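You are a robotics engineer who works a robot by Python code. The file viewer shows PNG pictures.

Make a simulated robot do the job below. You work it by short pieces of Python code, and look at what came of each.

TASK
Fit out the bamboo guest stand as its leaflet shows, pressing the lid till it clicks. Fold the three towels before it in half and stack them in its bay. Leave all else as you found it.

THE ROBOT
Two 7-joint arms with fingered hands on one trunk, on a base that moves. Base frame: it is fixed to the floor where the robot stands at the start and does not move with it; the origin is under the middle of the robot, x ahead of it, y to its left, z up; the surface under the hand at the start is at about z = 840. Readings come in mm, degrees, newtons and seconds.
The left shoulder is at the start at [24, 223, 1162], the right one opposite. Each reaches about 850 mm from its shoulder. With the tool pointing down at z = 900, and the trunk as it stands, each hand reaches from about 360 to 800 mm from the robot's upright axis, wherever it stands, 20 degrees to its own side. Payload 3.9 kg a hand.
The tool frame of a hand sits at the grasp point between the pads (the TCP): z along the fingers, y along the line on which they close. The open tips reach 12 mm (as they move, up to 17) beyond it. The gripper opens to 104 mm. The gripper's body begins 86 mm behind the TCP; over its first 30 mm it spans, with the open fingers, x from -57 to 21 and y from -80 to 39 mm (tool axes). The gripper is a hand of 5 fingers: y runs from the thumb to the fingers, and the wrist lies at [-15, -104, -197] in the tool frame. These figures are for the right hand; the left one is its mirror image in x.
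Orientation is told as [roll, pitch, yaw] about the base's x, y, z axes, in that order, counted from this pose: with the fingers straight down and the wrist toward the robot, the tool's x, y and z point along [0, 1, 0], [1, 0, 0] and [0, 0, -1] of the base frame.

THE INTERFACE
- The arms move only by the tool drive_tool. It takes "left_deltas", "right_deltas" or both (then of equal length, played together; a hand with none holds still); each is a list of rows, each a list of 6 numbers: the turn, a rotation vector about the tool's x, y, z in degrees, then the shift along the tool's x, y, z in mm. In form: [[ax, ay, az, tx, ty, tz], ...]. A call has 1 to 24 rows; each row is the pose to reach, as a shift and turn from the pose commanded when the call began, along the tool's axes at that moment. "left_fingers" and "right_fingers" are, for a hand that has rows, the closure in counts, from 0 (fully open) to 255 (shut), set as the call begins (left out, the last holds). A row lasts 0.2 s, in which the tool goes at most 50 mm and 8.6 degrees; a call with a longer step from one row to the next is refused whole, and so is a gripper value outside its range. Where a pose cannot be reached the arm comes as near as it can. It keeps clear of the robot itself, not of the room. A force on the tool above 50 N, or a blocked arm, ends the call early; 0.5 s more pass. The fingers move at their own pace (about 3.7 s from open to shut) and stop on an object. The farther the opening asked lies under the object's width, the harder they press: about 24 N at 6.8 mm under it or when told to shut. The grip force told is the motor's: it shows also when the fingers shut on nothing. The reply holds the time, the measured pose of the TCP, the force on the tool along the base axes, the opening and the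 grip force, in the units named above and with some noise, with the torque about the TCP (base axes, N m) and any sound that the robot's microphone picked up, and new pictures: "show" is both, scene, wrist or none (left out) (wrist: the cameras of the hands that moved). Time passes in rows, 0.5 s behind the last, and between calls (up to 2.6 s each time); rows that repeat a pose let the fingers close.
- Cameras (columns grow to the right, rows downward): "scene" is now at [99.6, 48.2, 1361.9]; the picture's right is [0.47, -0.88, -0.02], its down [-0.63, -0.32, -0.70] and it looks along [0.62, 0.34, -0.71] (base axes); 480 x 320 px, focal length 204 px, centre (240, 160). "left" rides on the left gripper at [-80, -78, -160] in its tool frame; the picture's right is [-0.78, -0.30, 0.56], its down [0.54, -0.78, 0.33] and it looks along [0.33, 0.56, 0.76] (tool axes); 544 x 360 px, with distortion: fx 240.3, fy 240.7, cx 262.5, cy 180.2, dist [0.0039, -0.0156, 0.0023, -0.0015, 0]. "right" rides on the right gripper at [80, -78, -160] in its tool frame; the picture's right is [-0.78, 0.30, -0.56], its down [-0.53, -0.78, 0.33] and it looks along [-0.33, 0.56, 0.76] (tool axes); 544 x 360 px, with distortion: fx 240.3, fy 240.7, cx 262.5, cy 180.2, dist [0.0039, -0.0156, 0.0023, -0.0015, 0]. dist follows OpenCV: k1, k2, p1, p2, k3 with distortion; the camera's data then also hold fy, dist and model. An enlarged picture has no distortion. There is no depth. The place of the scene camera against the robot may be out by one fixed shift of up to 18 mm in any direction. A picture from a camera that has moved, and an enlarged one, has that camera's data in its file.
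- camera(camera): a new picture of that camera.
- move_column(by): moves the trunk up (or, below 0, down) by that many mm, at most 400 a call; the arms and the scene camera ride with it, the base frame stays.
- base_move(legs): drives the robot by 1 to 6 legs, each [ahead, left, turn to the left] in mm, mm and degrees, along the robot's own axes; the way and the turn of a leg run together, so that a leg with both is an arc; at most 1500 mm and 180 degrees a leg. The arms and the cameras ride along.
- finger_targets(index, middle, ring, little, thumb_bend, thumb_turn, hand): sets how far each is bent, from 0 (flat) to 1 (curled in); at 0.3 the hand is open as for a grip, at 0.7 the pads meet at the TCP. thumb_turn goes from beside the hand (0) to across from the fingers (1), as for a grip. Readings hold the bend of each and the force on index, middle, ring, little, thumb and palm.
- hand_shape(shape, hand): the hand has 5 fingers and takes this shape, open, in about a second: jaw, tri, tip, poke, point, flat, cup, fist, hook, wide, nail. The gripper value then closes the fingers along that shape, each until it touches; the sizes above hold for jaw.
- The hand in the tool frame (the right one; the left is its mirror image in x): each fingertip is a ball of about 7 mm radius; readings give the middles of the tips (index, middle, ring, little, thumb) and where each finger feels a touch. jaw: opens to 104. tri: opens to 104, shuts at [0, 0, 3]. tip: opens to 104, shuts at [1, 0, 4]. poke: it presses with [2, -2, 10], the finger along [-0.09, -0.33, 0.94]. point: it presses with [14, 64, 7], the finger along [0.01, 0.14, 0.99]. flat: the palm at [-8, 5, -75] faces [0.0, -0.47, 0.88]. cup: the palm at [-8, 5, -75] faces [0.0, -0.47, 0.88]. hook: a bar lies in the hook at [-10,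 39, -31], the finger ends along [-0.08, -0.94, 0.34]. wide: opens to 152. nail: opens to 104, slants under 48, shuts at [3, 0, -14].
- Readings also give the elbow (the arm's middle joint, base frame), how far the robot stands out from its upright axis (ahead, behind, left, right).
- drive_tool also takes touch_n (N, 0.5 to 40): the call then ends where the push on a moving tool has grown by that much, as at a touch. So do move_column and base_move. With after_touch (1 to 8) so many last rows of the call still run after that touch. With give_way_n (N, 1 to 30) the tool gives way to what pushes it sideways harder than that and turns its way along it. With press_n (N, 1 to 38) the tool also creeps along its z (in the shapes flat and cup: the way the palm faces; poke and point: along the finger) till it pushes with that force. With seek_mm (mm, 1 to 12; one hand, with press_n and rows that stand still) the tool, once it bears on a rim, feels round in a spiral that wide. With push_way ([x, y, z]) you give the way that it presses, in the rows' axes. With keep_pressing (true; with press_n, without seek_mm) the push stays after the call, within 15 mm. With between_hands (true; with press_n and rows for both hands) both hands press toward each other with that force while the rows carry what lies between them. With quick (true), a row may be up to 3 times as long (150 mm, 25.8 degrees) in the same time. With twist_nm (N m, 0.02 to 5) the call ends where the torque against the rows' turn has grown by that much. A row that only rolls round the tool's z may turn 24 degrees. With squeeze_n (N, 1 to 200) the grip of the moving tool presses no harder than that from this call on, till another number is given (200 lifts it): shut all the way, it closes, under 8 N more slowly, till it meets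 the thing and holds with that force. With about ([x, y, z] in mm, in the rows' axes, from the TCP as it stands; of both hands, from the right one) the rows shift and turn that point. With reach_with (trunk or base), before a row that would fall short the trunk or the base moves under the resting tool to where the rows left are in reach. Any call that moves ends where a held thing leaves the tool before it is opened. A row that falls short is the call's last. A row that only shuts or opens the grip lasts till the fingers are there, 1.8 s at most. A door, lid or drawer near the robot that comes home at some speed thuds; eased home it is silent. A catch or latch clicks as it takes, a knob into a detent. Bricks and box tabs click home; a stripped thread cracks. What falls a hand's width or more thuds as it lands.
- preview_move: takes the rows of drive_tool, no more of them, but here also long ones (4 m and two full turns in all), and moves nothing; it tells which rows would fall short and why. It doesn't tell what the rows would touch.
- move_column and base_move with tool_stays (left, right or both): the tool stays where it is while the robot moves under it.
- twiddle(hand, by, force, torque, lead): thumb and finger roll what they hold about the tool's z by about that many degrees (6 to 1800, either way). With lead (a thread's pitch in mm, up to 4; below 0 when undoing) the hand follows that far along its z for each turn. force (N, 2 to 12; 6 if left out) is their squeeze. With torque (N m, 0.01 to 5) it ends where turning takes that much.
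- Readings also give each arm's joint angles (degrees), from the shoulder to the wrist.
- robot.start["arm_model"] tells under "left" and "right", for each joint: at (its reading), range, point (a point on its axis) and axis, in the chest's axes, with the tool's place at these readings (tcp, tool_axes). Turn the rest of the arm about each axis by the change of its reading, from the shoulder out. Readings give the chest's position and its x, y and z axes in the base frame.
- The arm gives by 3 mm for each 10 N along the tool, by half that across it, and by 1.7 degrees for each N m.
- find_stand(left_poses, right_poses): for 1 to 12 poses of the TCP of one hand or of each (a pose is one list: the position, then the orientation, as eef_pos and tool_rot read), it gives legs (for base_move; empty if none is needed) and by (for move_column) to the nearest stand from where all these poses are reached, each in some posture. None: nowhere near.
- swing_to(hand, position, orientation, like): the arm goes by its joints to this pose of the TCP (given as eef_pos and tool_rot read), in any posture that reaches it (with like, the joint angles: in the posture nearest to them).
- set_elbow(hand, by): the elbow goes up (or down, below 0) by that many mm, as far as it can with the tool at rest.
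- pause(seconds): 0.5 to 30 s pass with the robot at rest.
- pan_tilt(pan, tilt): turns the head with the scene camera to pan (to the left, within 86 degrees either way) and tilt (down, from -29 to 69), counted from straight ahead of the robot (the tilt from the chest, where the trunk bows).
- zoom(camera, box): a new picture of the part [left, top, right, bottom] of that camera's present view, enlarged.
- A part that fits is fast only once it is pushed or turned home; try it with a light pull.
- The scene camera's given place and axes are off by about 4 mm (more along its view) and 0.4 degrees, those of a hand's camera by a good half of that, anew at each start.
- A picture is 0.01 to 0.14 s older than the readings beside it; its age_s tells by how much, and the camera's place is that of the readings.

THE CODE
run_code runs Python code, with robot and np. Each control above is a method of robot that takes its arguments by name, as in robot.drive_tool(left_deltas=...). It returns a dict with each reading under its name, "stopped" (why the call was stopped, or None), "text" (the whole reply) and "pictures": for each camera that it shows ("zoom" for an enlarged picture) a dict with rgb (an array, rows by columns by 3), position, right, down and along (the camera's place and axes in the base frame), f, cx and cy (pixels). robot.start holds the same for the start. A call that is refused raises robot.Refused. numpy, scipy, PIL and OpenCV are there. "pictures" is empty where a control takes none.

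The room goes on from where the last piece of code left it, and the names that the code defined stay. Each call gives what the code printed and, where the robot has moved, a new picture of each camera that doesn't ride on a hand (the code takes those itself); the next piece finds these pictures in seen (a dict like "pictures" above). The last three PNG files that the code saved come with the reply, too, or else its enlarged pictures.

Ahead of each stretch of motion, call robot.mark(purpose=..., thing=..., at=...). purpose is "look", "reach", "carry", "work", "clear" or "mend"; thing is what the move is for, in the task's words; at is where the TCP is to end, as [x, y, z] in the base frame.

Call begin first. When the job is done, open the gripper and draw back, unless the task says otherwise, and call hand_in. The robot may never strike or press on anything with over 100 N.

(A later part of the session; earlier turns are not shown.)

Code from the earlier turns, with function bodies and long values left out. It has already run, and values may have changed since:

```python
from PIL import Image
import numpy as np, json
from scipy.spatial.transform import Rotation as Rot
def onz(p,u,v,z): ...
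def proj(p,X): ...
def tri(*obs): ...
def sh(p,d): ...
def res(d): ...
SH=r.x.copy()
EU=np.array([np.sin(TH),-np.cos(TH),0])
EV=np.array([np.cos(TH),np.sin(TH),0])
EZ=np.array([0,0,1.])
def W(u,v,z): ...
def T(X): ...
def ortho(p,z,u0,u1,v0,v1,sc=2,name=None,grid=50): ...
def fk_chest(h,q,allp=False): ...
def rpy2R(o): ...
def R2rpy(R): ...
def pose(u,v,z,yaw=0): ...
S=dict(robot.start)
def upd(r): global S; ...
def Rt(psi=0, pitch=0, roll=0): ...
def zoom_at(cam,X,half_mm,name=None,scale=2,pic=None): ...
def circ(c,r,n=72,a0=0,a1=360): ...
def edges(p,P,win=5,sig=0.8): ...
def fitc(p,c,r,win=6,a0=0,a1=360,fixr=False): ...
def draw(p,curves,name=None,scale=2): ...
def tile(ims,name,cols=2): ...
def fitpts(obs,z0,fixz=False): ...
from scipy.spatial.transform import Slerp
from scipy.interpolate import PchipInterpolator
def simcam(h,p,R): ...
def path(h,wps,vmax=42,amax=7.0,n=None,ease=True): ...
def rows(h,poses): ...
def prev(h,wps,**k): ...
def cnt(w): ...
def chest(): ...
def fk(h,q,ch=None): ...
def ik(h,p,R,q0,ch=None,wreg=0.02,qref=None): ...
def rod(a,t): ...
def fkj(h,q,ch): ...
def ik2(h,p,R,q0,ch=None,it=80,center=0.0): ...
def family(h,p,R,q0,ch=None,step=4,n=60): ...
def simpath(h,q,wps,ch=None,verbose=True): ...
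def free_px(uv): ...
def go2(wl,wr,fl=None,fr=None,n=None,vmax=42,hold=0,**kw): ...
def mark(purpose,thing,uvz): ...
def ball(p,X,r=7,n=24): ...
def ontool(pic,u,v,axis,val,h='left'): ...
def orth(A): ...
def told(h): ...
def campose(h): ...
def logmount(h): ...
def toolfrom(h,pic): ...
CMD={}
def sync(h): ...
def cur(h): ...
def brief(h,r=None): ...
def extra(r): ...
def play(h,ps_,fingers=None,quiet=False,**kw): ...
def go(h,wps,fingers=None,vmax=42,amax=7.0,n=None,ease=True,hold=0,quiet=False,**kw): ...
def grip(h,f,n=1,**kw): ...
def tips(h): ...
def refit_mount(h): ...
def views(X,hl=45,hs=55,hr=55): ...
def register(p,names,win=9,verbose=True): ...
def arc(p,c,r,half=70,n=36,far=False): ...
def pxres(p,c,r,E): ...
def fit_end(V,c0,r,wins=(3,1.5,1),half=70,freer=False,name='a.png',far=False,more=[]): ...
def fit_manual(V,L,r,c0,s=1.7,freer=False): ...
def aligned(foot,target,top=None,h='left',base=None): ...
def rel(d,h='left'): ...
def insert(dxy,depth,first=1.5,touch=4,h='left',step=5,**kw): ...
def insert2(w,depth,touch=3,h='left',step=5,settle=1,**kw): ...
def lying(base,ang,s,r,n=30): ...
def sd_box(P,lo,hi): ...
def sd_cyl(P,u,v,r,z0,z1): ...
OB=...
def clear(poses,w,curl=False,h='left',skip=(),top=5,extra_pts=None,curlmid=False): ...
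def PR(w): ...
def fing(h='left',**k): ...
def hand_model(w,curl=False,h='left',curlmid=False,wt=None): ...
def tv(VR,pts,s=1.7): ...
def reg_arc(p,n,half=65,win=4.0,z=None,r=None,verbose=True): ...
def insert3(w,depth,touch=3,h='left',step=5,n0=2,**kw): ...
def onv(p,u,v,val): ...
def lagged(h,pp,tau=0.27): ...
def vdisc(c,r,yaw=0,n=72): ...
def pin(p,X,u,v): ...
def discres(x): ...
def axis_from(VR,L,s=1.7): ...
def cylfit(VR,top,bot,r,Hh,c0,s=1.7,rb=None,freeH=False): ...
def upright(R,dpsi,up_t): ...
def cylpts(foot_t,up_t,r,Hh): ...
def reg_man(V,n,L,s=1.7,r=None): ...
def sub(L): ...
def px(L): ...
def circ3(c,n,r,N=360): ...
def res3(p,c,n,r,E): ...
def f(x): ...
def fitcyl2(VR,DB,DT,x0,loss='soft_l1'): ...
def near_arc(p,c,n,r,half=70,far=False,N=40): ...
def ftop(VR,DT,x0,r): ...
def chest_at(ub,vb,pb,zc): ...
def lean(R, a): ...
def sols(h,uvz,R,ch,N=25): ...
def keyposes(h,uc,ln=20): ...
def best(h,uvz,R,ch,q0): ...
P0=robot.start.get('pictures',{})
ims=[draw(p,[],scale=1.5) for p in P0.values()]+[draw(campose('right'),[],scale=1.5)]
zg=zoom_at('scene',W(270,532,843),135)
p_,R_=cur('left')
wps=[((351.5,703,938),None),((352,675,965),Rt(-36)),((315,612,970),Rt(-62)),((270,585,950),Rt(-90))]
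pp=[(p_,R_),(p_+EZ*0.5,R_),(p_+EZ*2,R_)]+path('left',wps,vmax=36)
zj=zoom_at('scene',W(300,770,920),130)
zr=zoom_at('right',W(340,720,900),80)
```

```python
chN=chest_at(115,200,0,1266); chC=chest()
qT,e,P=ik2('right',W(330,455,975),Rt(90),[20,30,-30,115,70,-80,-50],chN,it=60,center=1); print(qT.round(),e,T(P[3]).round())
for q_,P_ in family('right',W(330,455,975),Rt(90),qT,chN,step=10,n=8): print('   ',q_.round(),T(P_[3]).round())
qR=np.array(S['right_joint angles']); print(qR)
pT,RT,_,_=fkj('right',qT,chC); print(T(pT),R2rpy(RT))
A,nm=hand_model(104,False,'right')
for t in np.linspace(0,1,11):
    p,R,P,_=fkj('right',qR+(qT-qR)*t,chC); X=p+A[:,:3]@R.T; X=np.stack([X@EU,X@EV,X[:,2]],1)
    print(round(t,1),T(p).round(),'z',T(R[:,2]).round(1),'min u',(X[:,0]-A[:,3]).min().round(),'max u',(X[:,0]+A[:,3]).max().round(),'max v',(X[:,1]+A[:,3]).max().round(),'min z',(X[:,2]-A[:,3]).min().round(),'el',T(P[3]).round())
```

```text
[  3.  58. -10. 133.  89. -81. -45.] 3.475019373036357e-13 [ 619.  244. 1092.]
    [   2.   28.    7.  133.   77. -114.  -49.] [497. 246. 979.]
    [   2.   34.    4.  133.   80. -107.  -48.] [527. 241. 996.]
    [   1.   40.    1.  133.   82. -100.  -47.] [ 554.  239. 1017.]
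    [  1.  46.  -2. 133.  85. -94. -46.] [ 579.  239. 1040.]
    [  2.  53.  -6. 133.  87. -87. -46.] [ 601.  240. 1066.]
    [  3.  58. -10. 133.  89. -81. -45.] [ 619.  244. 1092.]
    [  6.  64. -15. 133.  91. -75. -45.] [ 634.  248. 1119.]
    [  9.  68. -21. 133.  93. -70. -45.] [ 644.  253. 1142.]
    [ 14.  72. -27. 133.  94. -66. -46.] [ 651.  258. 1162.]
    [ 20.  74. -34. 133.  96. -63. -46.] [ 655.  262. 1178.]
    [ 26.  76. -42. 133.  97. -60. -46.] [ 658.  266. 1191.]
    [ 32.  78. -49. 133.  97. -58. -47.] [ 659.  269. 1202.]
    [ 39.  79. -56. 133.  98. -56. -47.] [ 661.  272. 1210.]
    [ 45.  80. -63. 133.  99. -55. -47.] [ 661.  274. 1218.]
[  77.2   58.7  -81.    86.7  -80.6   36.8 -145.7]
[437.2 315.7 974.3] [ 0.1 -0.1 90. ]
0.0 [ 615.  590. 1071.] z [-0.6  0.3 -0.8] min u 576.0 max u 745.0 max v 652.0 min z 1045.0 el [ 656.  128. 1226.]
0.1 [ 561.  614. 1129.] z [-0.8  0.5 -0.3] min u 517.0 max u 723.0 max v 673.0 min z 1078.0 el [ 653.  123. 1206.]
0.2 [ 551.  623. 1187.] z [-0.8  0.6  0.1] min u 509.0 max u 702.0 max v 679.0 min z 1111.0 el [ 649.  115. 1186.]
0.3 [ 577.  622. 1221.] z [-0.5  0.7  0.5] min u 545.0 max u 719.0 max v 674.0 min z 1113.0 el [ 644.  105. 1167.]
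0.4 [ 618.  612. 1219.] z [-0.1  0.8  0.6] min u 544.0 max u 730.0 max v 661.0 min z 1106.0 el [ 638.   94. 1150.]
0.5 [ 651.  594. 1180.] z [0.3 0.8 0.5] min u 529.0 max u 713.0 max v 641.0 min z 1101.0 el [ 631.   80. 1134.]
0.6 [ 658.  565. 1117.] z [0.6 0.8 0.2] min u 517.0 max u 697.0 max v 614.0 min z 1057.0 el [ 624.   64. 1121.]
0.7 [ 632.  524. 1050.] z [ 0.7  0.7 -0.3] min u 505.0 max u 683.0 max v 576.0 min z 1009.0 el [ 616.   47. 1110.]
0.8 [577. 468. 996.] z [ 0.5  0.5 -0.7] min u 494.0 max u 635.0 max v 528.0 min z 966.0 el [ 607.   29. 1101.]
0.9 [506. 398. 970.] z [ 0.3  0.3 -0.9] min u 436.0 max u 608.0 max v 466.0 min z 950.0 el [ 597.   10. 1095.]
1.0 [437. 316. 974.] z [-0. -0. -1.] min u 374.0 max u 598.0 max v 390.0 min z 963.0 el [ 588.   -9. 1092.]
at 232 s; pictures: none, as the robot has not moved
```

```python
mark('reach','green towel',T(pT))
r=upd(robot.swing_to(hand='right',position=[float(a) for a in pT],orientation=[0,0,90],like=[1,46,-2,133,85,-94,-46])); brief('right',r); extra(r)
print(S['right_joint angles'],T(np.array(S['right_elbow'])),S['chest position'],S['trunk travel left (down, up)']); brief('left',r)
sync('right')
simq=np.array(S['left_joint angles'])
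for k in np.linspace(0,1,5):
    simq,e,P=ik2('left',W(270,585,950),Rt(-90),simq,chest_at(126.6-11.6*k,197.4+2.6*k,-29+29*k,1266)); print(simq.round(),round(e,1),T(P[3]).round())
```

```text
right t 237.0 uvz [437.7 315.3 974.5] rpy [ 0.   0.3 60.9] F [-0.3  0.1 -0.2] M [-0.01 -0.02  0.01] w 103.6 ff 0.1 [0.0, 0.0, 0.0, 0.0, 0.1, 0.1] stop None
[1.4, 48.6, -2.8, 132.9, 85.4, -91.9, -46.1] [ 554.2    1.5 1050. ] [205.8, -16.2, 1265.8] [-380.0, 11.0]
left t 237.0 uvz [268.9 584.6 950.4] rpy [  0.1   0.1 -90. ] F [ 0.4 -0.3  0. ] M [ 0.07 -0.01  0.03] w 73.5 ff 0.2 [0.0, 0.0, 0.0, 0.1, 0.1, 0.0] stop None
[ 39.  35. -48. 113.  57. -72.  -5.] 0.0 [-122.  561. 1059.]
[ 43.  26. -52. 107.  57. -73.  -9.] 0.0 [-117.  539. 1055.]
[ 46.  18. -56. 100.  58. -74. -13.] 0.0 [-111.  517. 1057.]
[ 49.  10. -59.  93.  60. -74. -18.] 0.0 [-106.  496. 1061.]
[ 51.   2. -62.  87.  61. -73. -22.] 0.0 [ -98.  474. 1068.]
at 237 s; pictures: scene
```

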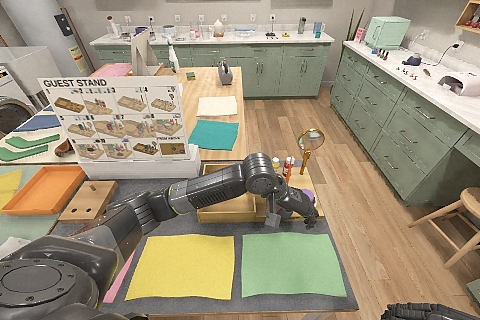

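```python
mark('reach','green towel',(342,450,975))
r=upd(robot.base_move(legs=[[0,0,29]],tool_stays='left')); brief('left',r); brief('right',r); extra(r)
print(S['robot x, y, heading'],S['left_joint angles'],S['right_joint angles'],S['chest position'])
r=upd(robot.pan_tilt(pan=0,tilt=55)); extra(r)
sync('left'); sync('right'); print(T(cur('left')[0]),T(cur('right')[0]))
pl=campose('left'); pr=campose('right'); ps=campose('scene')
tile([draw(pl,[],scale=1.7),draw(pr,[],scale=1.7),draw(ps,[],scale=1.9)],'a.png')
```

```text
left t 241.8 uvz [268.4 585.3 950. ] rpy [ -0.    0.2 -89.5] F [ 0.  -0.1  0.3] M [0.02 0.   0.01] w 73.5 ff 0.1 [0.0, 0.0, 0.0, 0.0, 0.0, 0.0] stop None
right t 241.8 uvz [340.9 452.3 974.4] rpy [ 0.   0.3 90. ] F [-0.2 -0.3 -0.1] M [ 0.   -0.05 -0.01] w 103.6 ff 0.2 [0.1, 0.0, 0.0, 0.1, 0.1, 0.0] stop None
[238.5, -17.1, 29.2] [50.9, 3.5, -61.2, 87.5, 61.5, -74.1, -22.8] [1.8, 48.4, -3.2, 133.0, 85.2, -92.0, -45.8] [210.9, -31.4, 1265.8]
[268.5 585.3 949.9] [341.8 451.5 972.8]
at 243 s; pictures: scene, a.png
```

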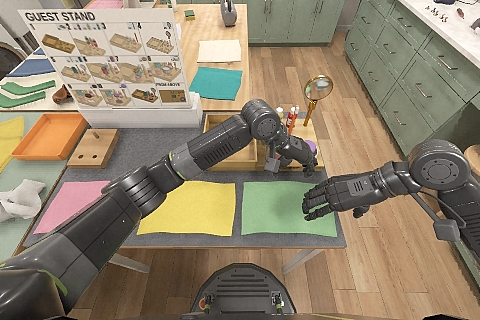

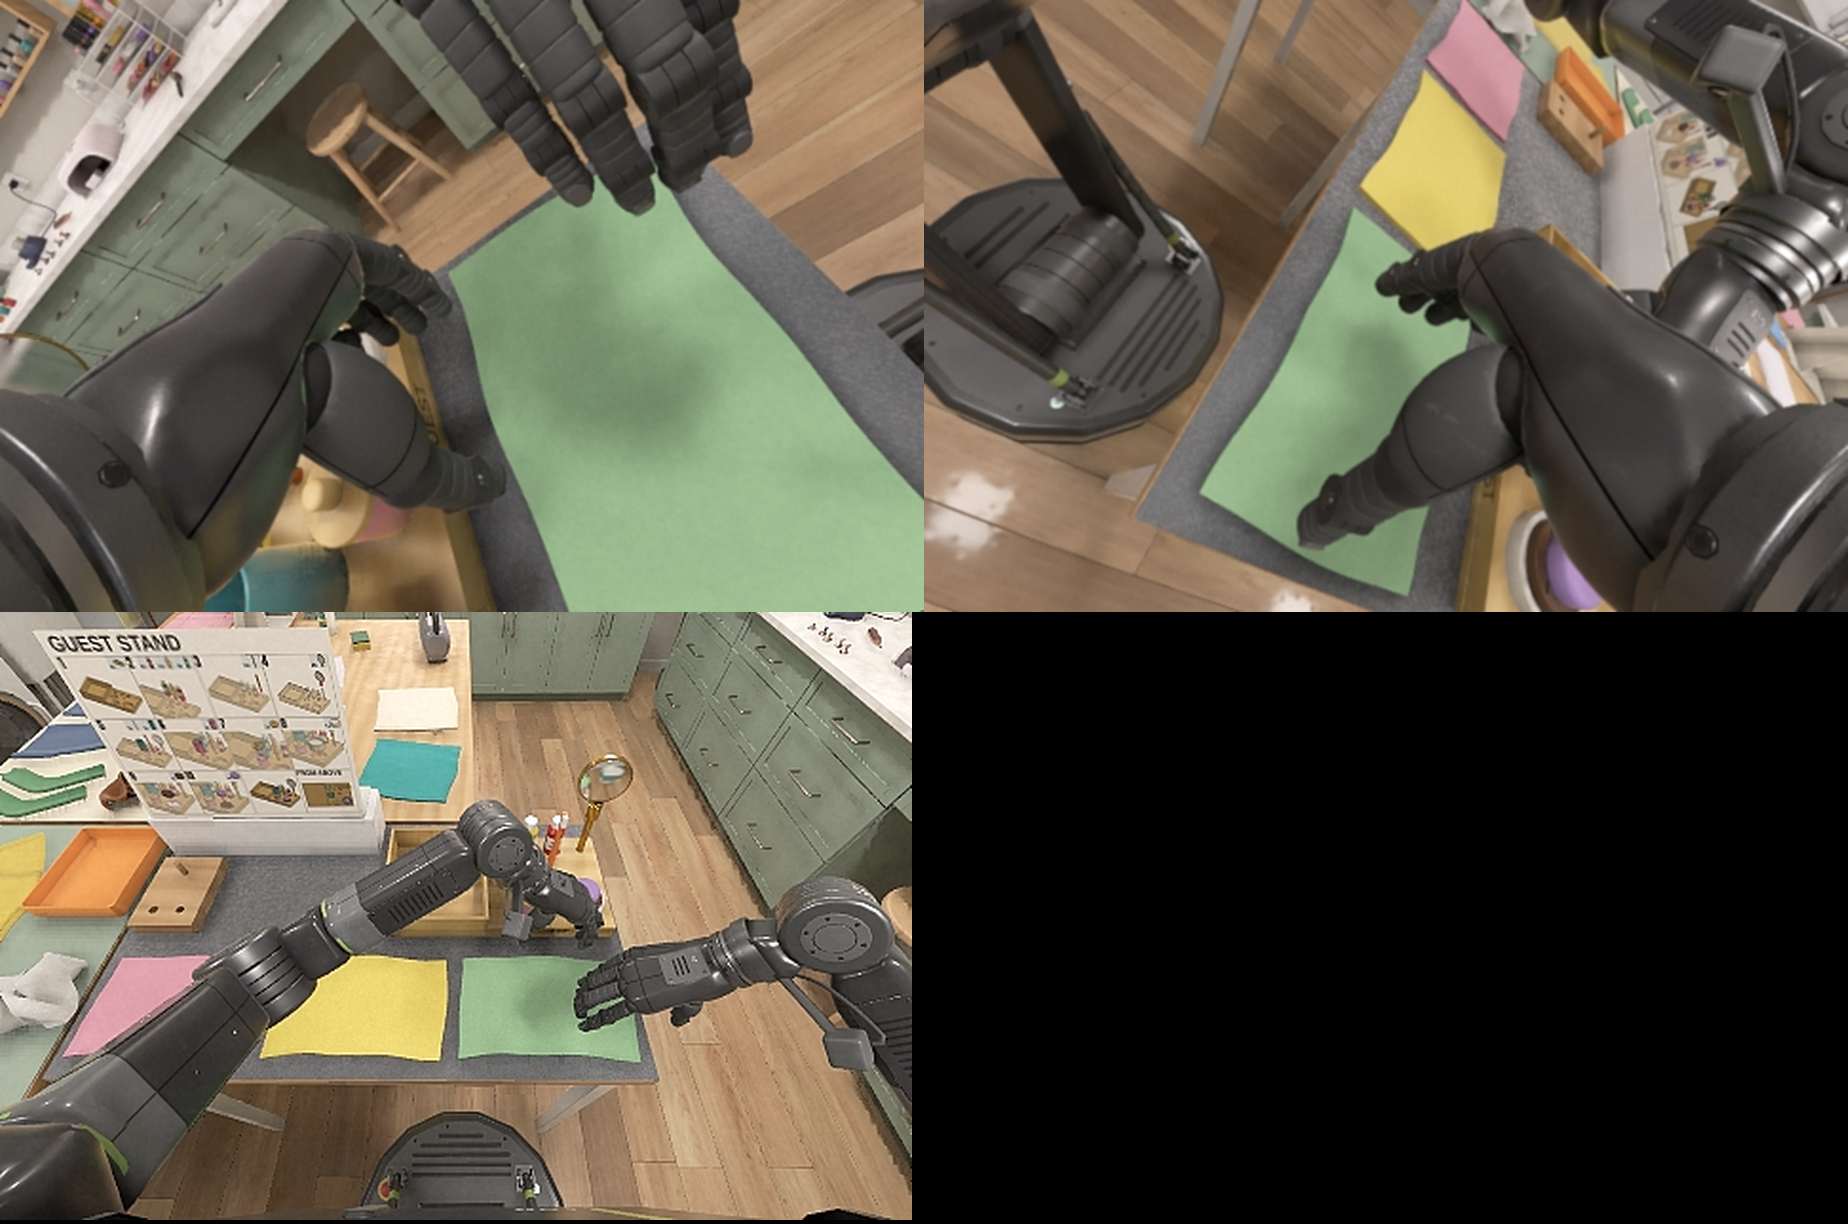

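```python
SH0=SH.copy(); SH=Rot.from_euler('z',29.2,degrees=True).as_matrix()@SH0
zg=zoom_at('scene',W(200,600,843),210)
ims=[]
for p in (pl,pr,zg):
    ortho(p,844,-30,450,400,720,1.9,'t.png',grid=50); ims.append(Image.open('t.png').copy())
tile(ims,'a.png')
```

```text
at 243 s; pictures: t.png, a.png
```

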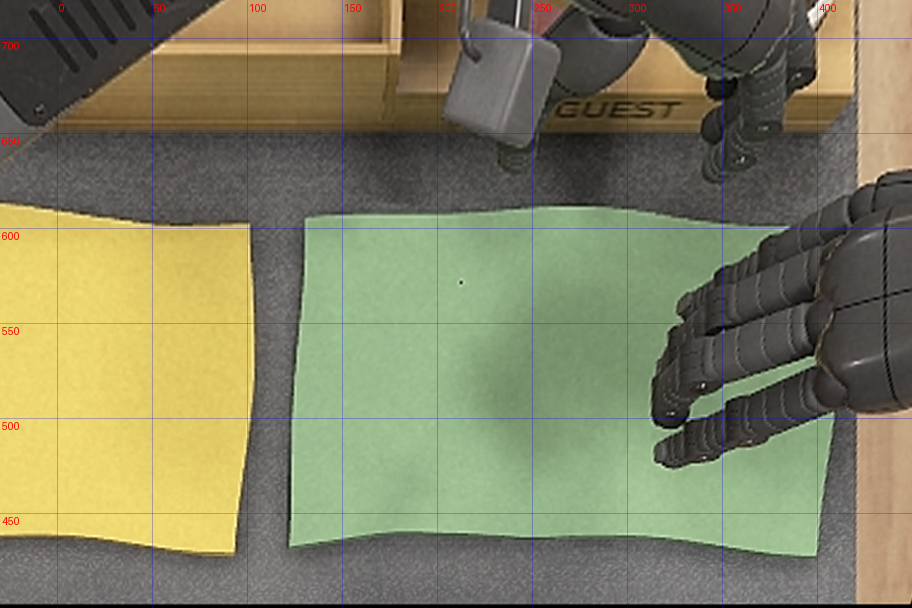

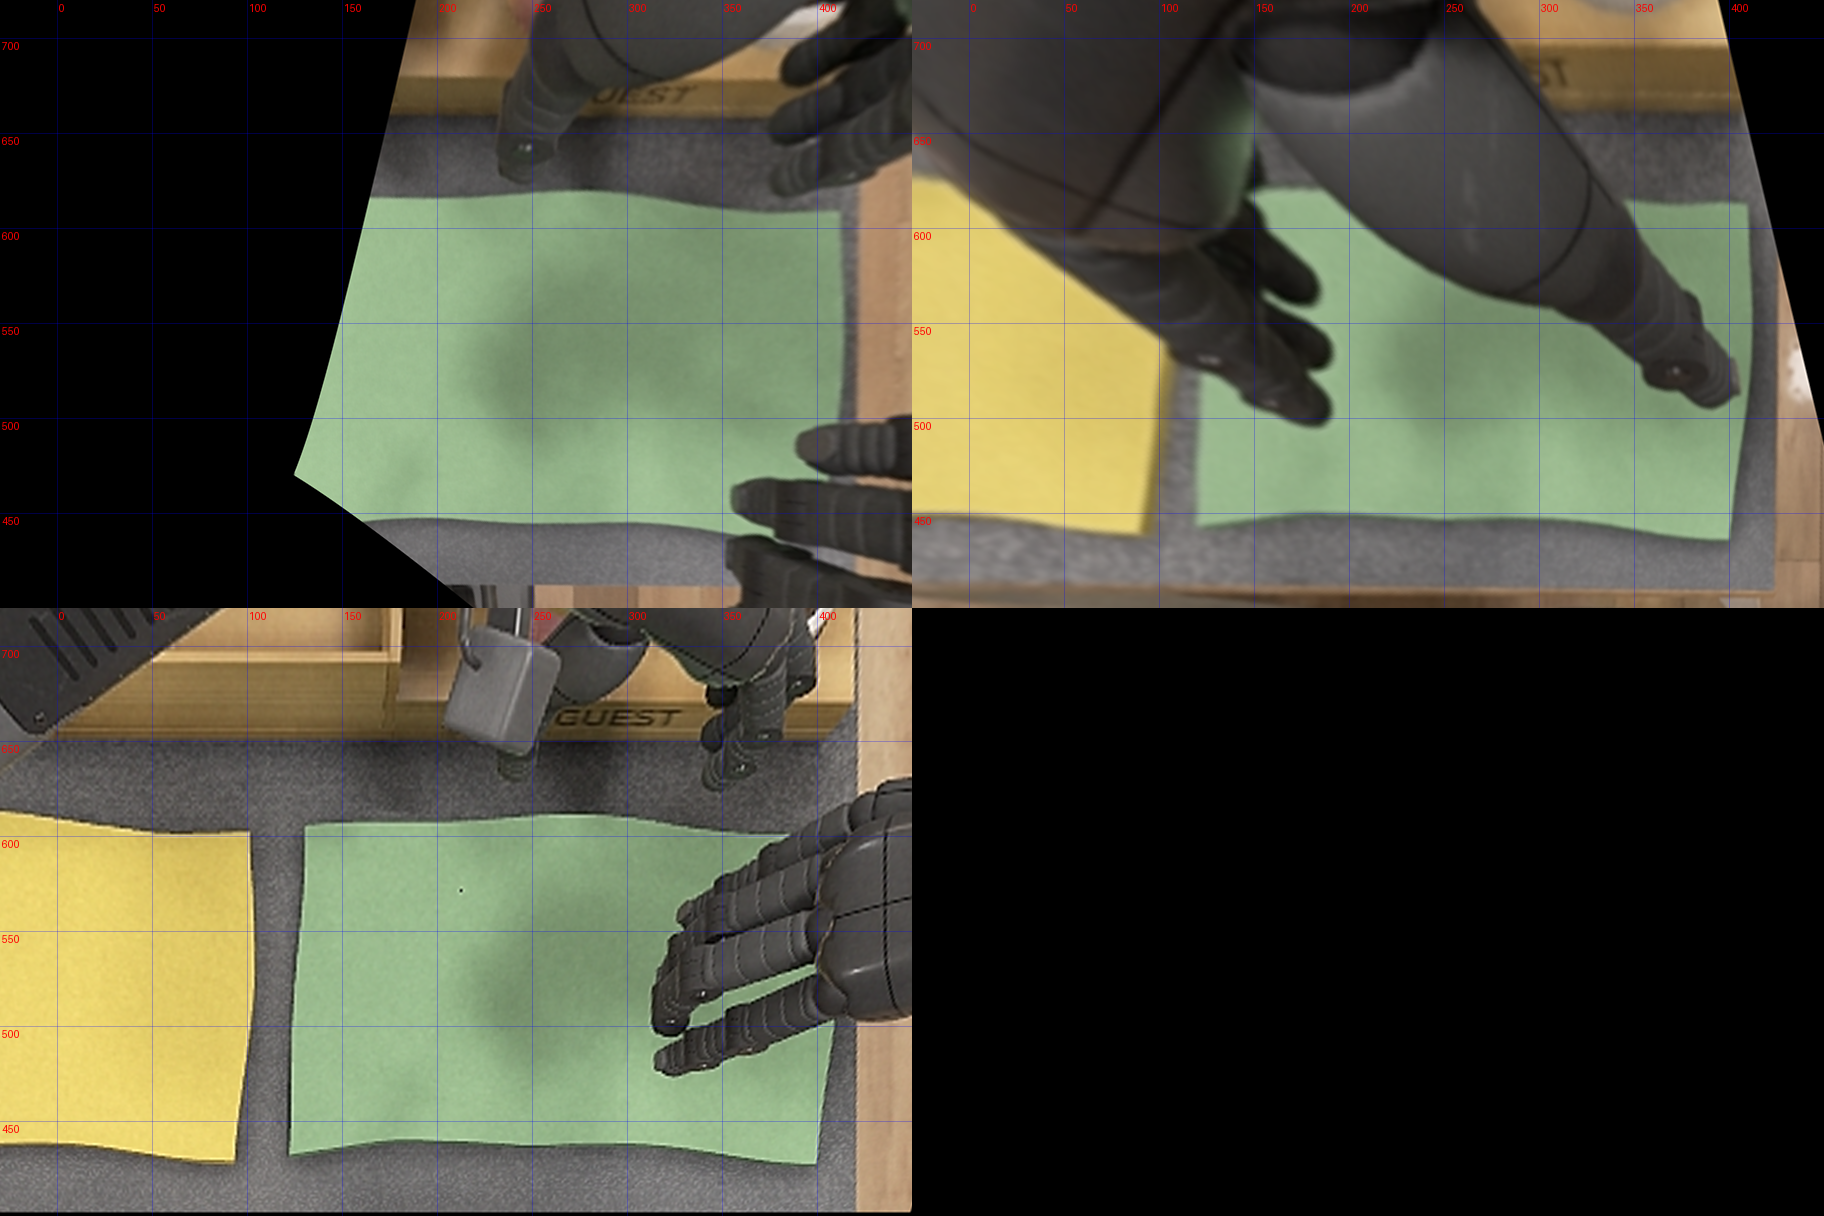

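```python
SH=SH+W(0.5,7.5,0)
def path2(wl,wr,vmax=40,amax=7.0,n=None,ease=True):
    D={}; ds=[]
    for h,wps in (('left',wl),('right',wr)):
        p0,Rr=cur(h); P=np.array([p0]+[W(*w[0]) for w in wps]); Rs=[Rr]
        for w in wps: Rs.append(Rs[-1] if w[1] is None else w[1])
        rs=Rot.from_matrix(np.array(Rs)); D[h]=(P,rs)
        ds.append(np.maximum(np.linalg.norm(np.diff(P,axis=0),axis=1)/vmax,np.degrees((rs[:-1].inv()*rs[1:]).magnitude())/amax))
    t=np.r_[0,np.cumsum(np.maximum(np.max(ds,0),1e-3))]
    N=n or max(1,int(np.ceil(t[-1]+(1 if ease and t[-1]>1 else 0))))
    while True:
        w=np.ones(N)
        if ease and N>=3: w[0]=w[-1]=0.5
        ss=np.clip(np.cumsum(w)/w.sum()*t[-1],0,t[-1]); out={}; ok=True
        for h,(P,rs) in D.items():
            pp=PchipInterpolator(t,P)(ss); rr=Slerp(t,rs)(ss); al=Rot.concatenate([rs[0],rr])
            ok&=np.linalg.norm(np.diff(np.vstack([P[0],pp]),axis=0),axis=1).max()<49 and np.degrees((al[:-1].inv()*al[1:]).magnitude()).max()<8.4
            out[h]=list(zip(pp,rr.as_matrix()))
        if ok: return out
        N+=1
def play2(PP,fingers=None,**kw):
    a={}
    for h in PP:
        assert len(PP[h])<=24; a[h+'_deltas']=rows(h,PP[h])
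        if fingers is not None: a[h+'_fingers']=int(fingers)
    r=upd(robot.drive_tool(**a,**kw))
    for h in PP:
        m=toolfrom(h,logmount(h))
        CMD[h]=m if (r['stopped'] or 'press_n' in kw or np.linalg.norm(m[0]-PP[h][-1][0])>12) else PP[h][-1]
        brief(h,r); print('   cam-derived',T(m[0]),'cmd',T(CMD[h][0]),'q',np.round(S[h+'_joint angles']),'el',T(np.array(S[h+'_elbow'])).round())
    extra(r); return r
def prev2(PP):
    r=robot.preview_move(**{h+'_deltas':rows(h,PP[h]) for h in PP}); print(len(PP['left']),'\n'.join(l for l in r['text'].split('\n') if 'fingertips' not in l))
def hold2(n): return {h:[cur(h)]*n for h in ('left','right')}
def look3(X,hs=110,name='a.png'):
    global pl,pr,zg
    pl=campose('left'); pr=campose('right'); zg=zoom_at('scene',W(*X),hs)
    tile([draw(pl,[],scale=1.7),draw(pr,[],scale=1.7),draw(zg,[],scale=1.9)],name)
RL,RR=Rt(-92),Rt(88)
PP=path2([((271,587,900),RL),((271,587,859),RL)],[((272,468,905),RR),((262.5,470,859),RR)],n=9)
prev2(PP); clear(PP['left'],60,skip=('table',),top=3)
# whole later path, previewed from here
def carry_wps(uL,uR,zf=895):
    wl=[((uL,587,1000),RL),((200,592,1055),Rt(-90)),((152,715,1058),Rt(-90)),((150,832,1040),lean(Rt(-90),18)),((150,832,985),lean(Rt(-90),18)),((38,832,zf),lean(Rt(-90),18))]
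    wr=[((uR,470,1000),RR),((198,475,1055),Rt(90)),((152,598,1058),Rt(90)),((150,715,1040),lean(Rt(90),6)),((150,715,985),lean(Rt(90),6)),((38,715,zf),lean(Rt(90),6))]
    return wl,wr
wl,wr=carry_wps(271,262.5)
Q=path2([((271,587,859),RL)]+wl,[((262.5,470,859),RR)]+wr,vmax=48); print(len(Q['left']))
prev2({h:Q[h][-24:] for h in Q})
```

```text
9 every row is in reach
clearance [((24.4, 'little', 8), 'deck'), ((39.2, 'palm', 8), 'jar'), ((41.9, 'little', 8), 'dish')]
27
24 every row is in reach
at 243 s; pictures: scene
```

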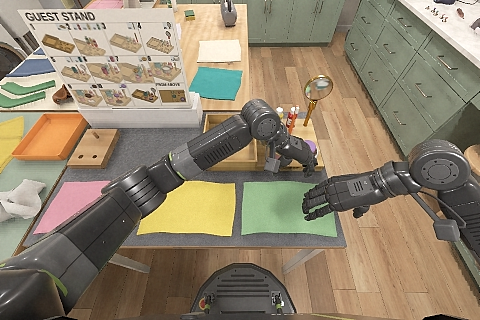

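```python
mark('reach','green towel',(271,587,855))
r=play2(PP,fingers=cnt(56))
look3((267,530,850))
```

```text
left t 246.1 uvz [270.6 588.  858.6] rpy [ -0.3   0.  -92.1] F [ 0.3 -0.1  0.1] M [0.05 0.03 0.  ] w 55.2 ff 0.1 [0.0, 0.1, 0.0, 0.1, 0.0, 0.0] stop None
   cam-derived [270.7 588.2 858.5] cmd [271. 587. 859.] q [ 45.   2. -64.  76.  61. -65. -35.] el [ -90.  446. 1040.]
right t 246.1 uvz [261.4 470.4 860.9] rpy [-0.1 -0.2 88.1] F [-0.3 -0.3 -0.2] M [ 0.   -0.06 -0.02] w 55.7 ff 0.0 [0.0, 0.1, 0.0, 0.1, 0.0, 0.0] stop None
   cam-derived [262.1 469.5 859.3] cmd [262.5 470.  859. ] q [  2.  35. -23. 122.  63. -81. -50.] el [534. 237. 995.]
at 246 s; pictures: scene, a.png
```

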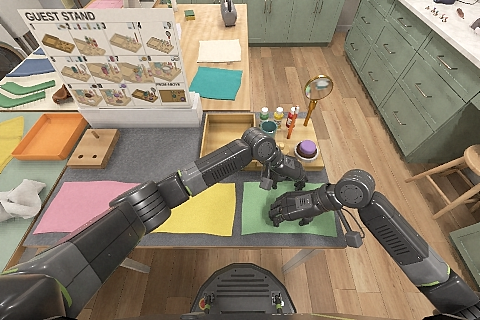

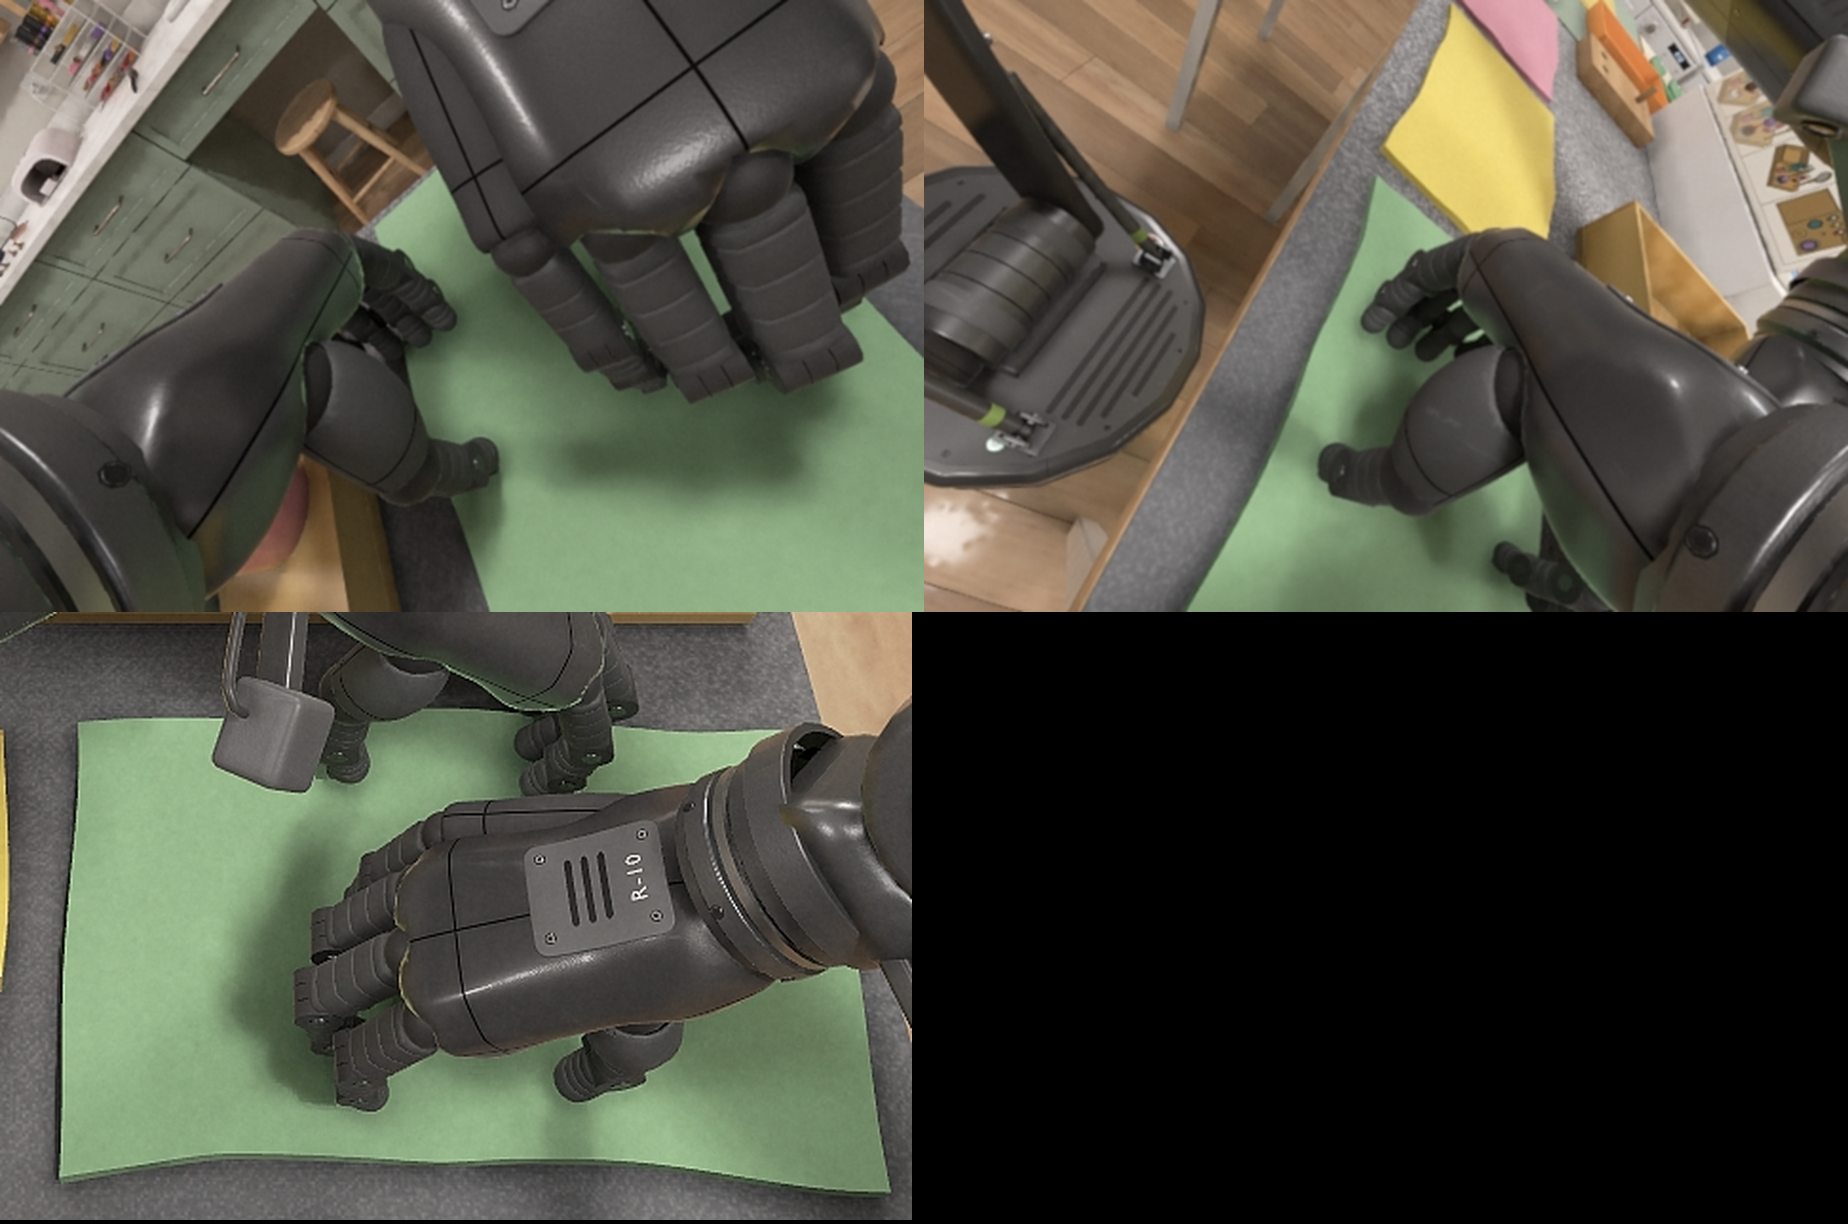

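```python
mark('work','green towel',(271,587,853))
r=play2(hold2(5),press_n=7)
print(S['left_fingertips'],S['right_fingertips'])
```

```text
left t 247.6 uvz [272.3 587.6 855.1] rpy [ -0.1  -0.3 -92.1] F [-1.5 -0.2  7.1] M [0.03 0.02 0.  ] w 55.9 ff 0.0 [0.1, 0.0, 0.0, 0.1, 0.0, 0.0] stop None
   cam-derived [272.3 587.6 855. ] cmd [272.3 587.6 855. ] q [ 45.   2. -64.  75.  61. -64. -36.] el [ -89.  445. 1039.]
right t 247.6 uvz [260.7 470.6 854. ] rpy [-0.3 -0.3 88.1] F [ 0.9 -0.5  8. ] M [-0.02 -0.08 -0.02] w 55.7 ff 0.0 [0.0, 0.0, 0.1, 0.0, 0.1, 0.0] stop None
   cam-derived [261.3 470.  852.5] cmd [261.3 470.  852.5] q [  2.  35. -23. 121.  62. -80. -51.] el [533. 235. 994.]
  > left_mean force: [-0.24, 0.55, 4.69]
  > right_mean force: [0.08, -0.21, 3.98]
[[-5.6, 34.3, 4.5], [10.7, 34.2, 4.3], [28.0, 35.8, -0.2], [42.6, 38.2, -11.5], [-0.4, -35.8, 2.8]] [[6.0, 34.1, 3.5], [-11.1, 35.2, 4.1], [-27.1, 36.2, -0.3], [-43.2, 37.3, -12.7], [-0.1, -35.8, 2.6]]
at 248 s; pictures: scene
```

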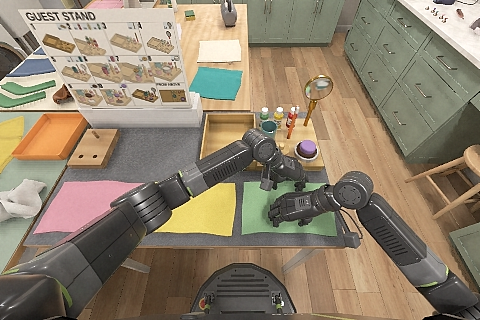

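```python
r=play2(hold2(12),fingers=255,press_n=7,squeeze_n=15)
print(S['left_fingertips'],S['right_fingertips'])
look3((267,530,850))
```

```text
left t 252.6 uvz [273.7 586.6 856. ] rpy [ -0.2  -0.6 -92.2] F [ 2.4 -2.   6.9] M [ 0.02  0.05 -0.03] w 6.2 ff 14.9 [0.1, 0.1, 0.0, 0.1, 0.0, 0.0] stop None
   cam-derived [273.7 586.4 855.8] cmd [273.7 586.4 855.8] q [ 45.   2. -64.  75.  62. -64. -36.] el [ -89.  445. 1038.]
right t 252.6 uvz [258.9 470.2 856.5] rpy [-0.4 -0.5 88. ] F [-3.4  0.9  9.7] M [-0.05 -0.06 -0.04] w 0.0 ff 14.9 [0.1, 0.0, 0.0, 0.0, 0.1, 0.0] stop None
   cam-derived [259.9 469.2 853.3] cmd [259.9 469.2 853.3] q [  2.  35. -23. 121.  62. -80. -50.] el [532. 236. 994.]
  > left_mean force: [1.68, -2.7, 7.67]
  > right_mean force: [-1.31, 2.58, 7.89]
[[-6.2, 8.7, 5.3], [10.9, 14.3, 3.9], [28.5, 4.2, 0.5], [42.4, 5.8, -12.0], [-1.9, -8.2, 1.9]] [[10.9, 1.7, 4.7], [-10.6, 3.5, 1.0], [-28.2, 0.9, 0.2], [-43.0, 2.5, -12.3], [0.8, -6.1, 1.1]]
at 253 s; pictures: scene, a.png
```

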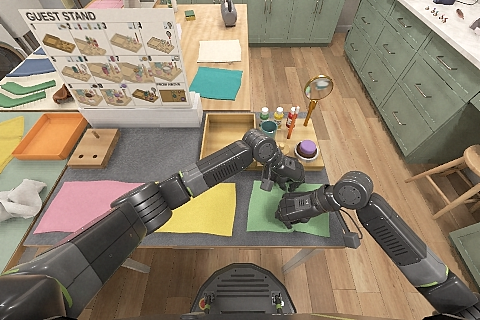

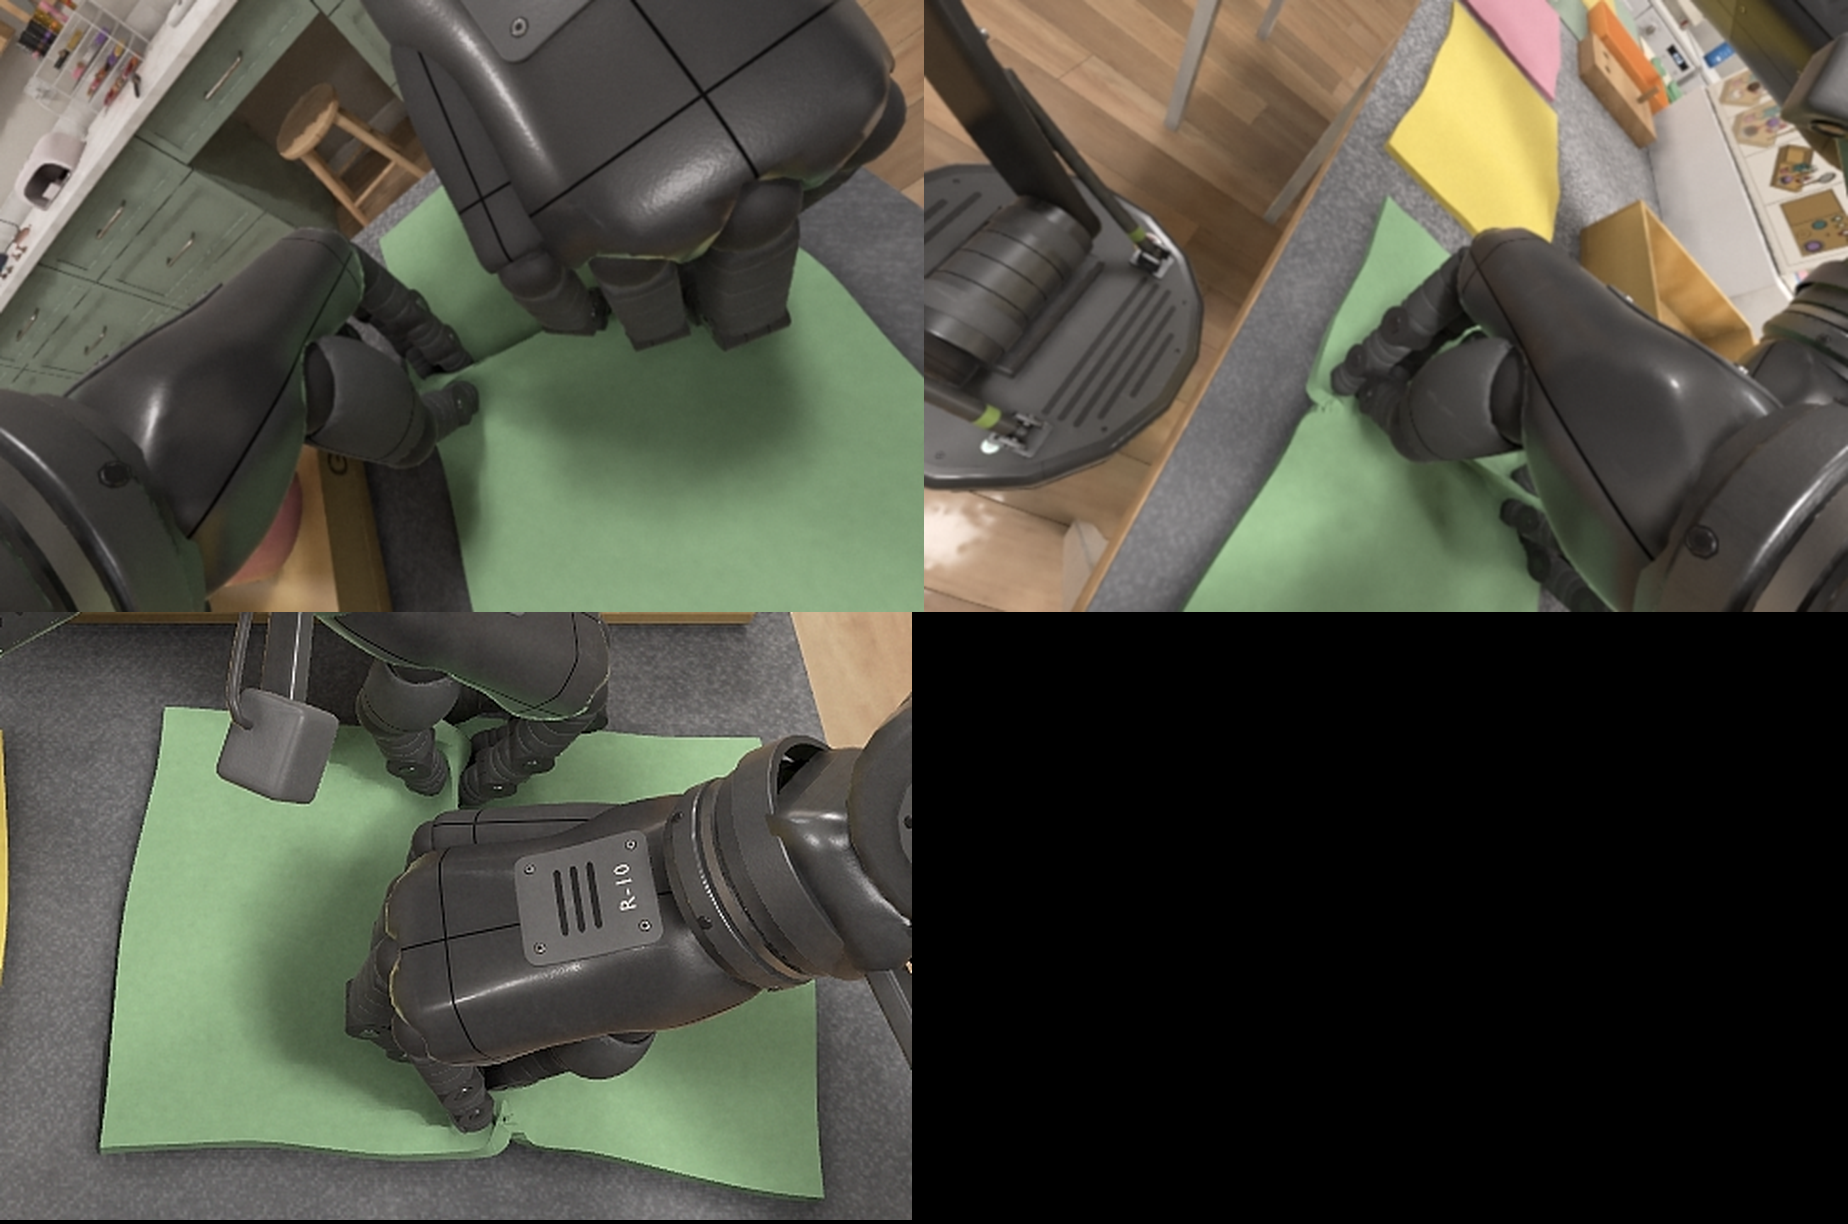

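```python
PP=path2([((272,587,915),RL)],[((261.5,470,913),RR)],n=6)
r=play2(PP)
print(S['left_fingertips'],S['right_fingertips'])
look3((267,530,870))
```

```text
left t 253.7 uvz [270.4 588.1 875.7] rpy [  0.1   0.1 -91.8] F [ 0.3 -0.2  0.1] M [0.05 0.01 0.  ] w 3.3 ff 14.3 [0.1, 0.1, 0.0, 0.0, 0.0, 0.0] stop stopped in row 3 (right hand): the held thing left the tool; the commanded pose is now the measured one
   cam-derived [270.4 588.4 875.7] cmd [270.4 588.4 875.7] q [ 46.   3. -64.  79.  61. -67. -33.] el [ -93.  449. 1044.]
right t 253.7 uvz [262.1 471.1 875.9] rpy [-0.1 -0.2 88.1] F [-0.2 -0.3 -0.1] M [ 0.01 -0.05 -0.02] w 0.0 ff 15.1 [0.1, 0.0, 0.0, 0.0, 0.1, 0.0] stop stopped in row 3 (right hand): the held thing left the tool; the commanded pose is now the measured one
   cam-derived [262.8 470.4 874.2] cmd [262.8 470.4 874.2] q [  3.  36. -23. 124.  64. -83. -48.] el [537. 243. 998.]
  > stopped in row 3 (right hand): the held thing left the tool; the commanded pose is now the measured one
[[-4.4, 7.0, 5.0], [10.9, 14.3, 3.9], [27.9, 1.3, 0.1], [42.9, 4.0, -11.7], [-1.9, -8.2, 1.9]] [[8.3, -2.4, 1.8], [-10.9, 4.4, 2.6], [-27.1, 0.3, 0.0], [-43.0, 2.5, -12.3], [-1.0, 2.1, -2.2]]
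at 254 s; pictures: scene, a.png
```

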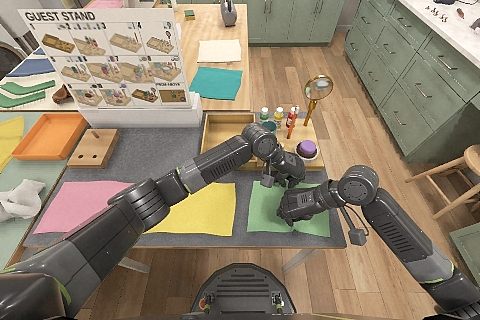

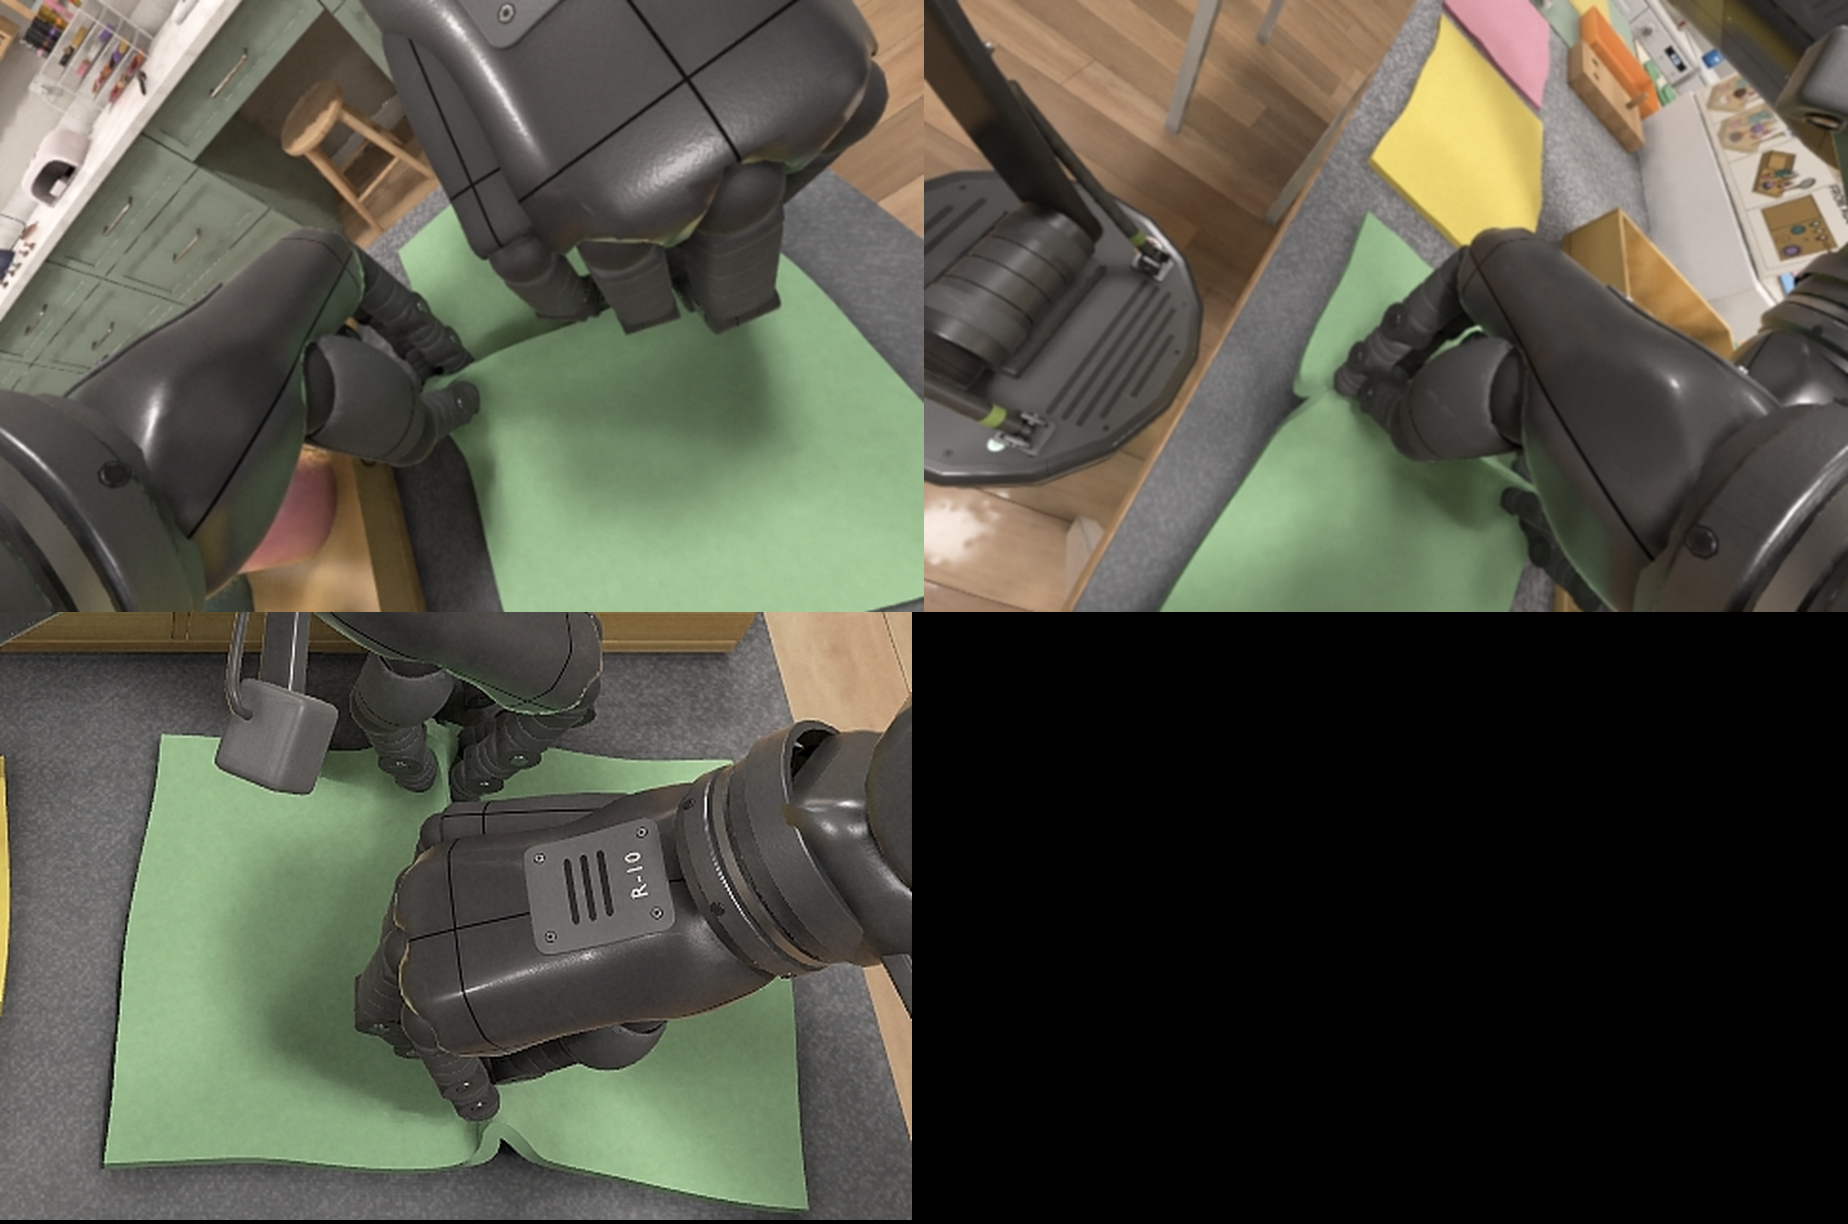

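```python
a=zoom_at('right',W(262,475,865),45); b=zoom_at('left',W(270,587,868),45); c_=zoom_at('scene',W(262,465,860),40); d_=zoom_at('scene',W(270,595,868),40)
tile([draw(p,[],scale=1.7) for p in (a,b,c_,d_)],'a.png')
```

```text
at 254 s; pictures: a.png
```

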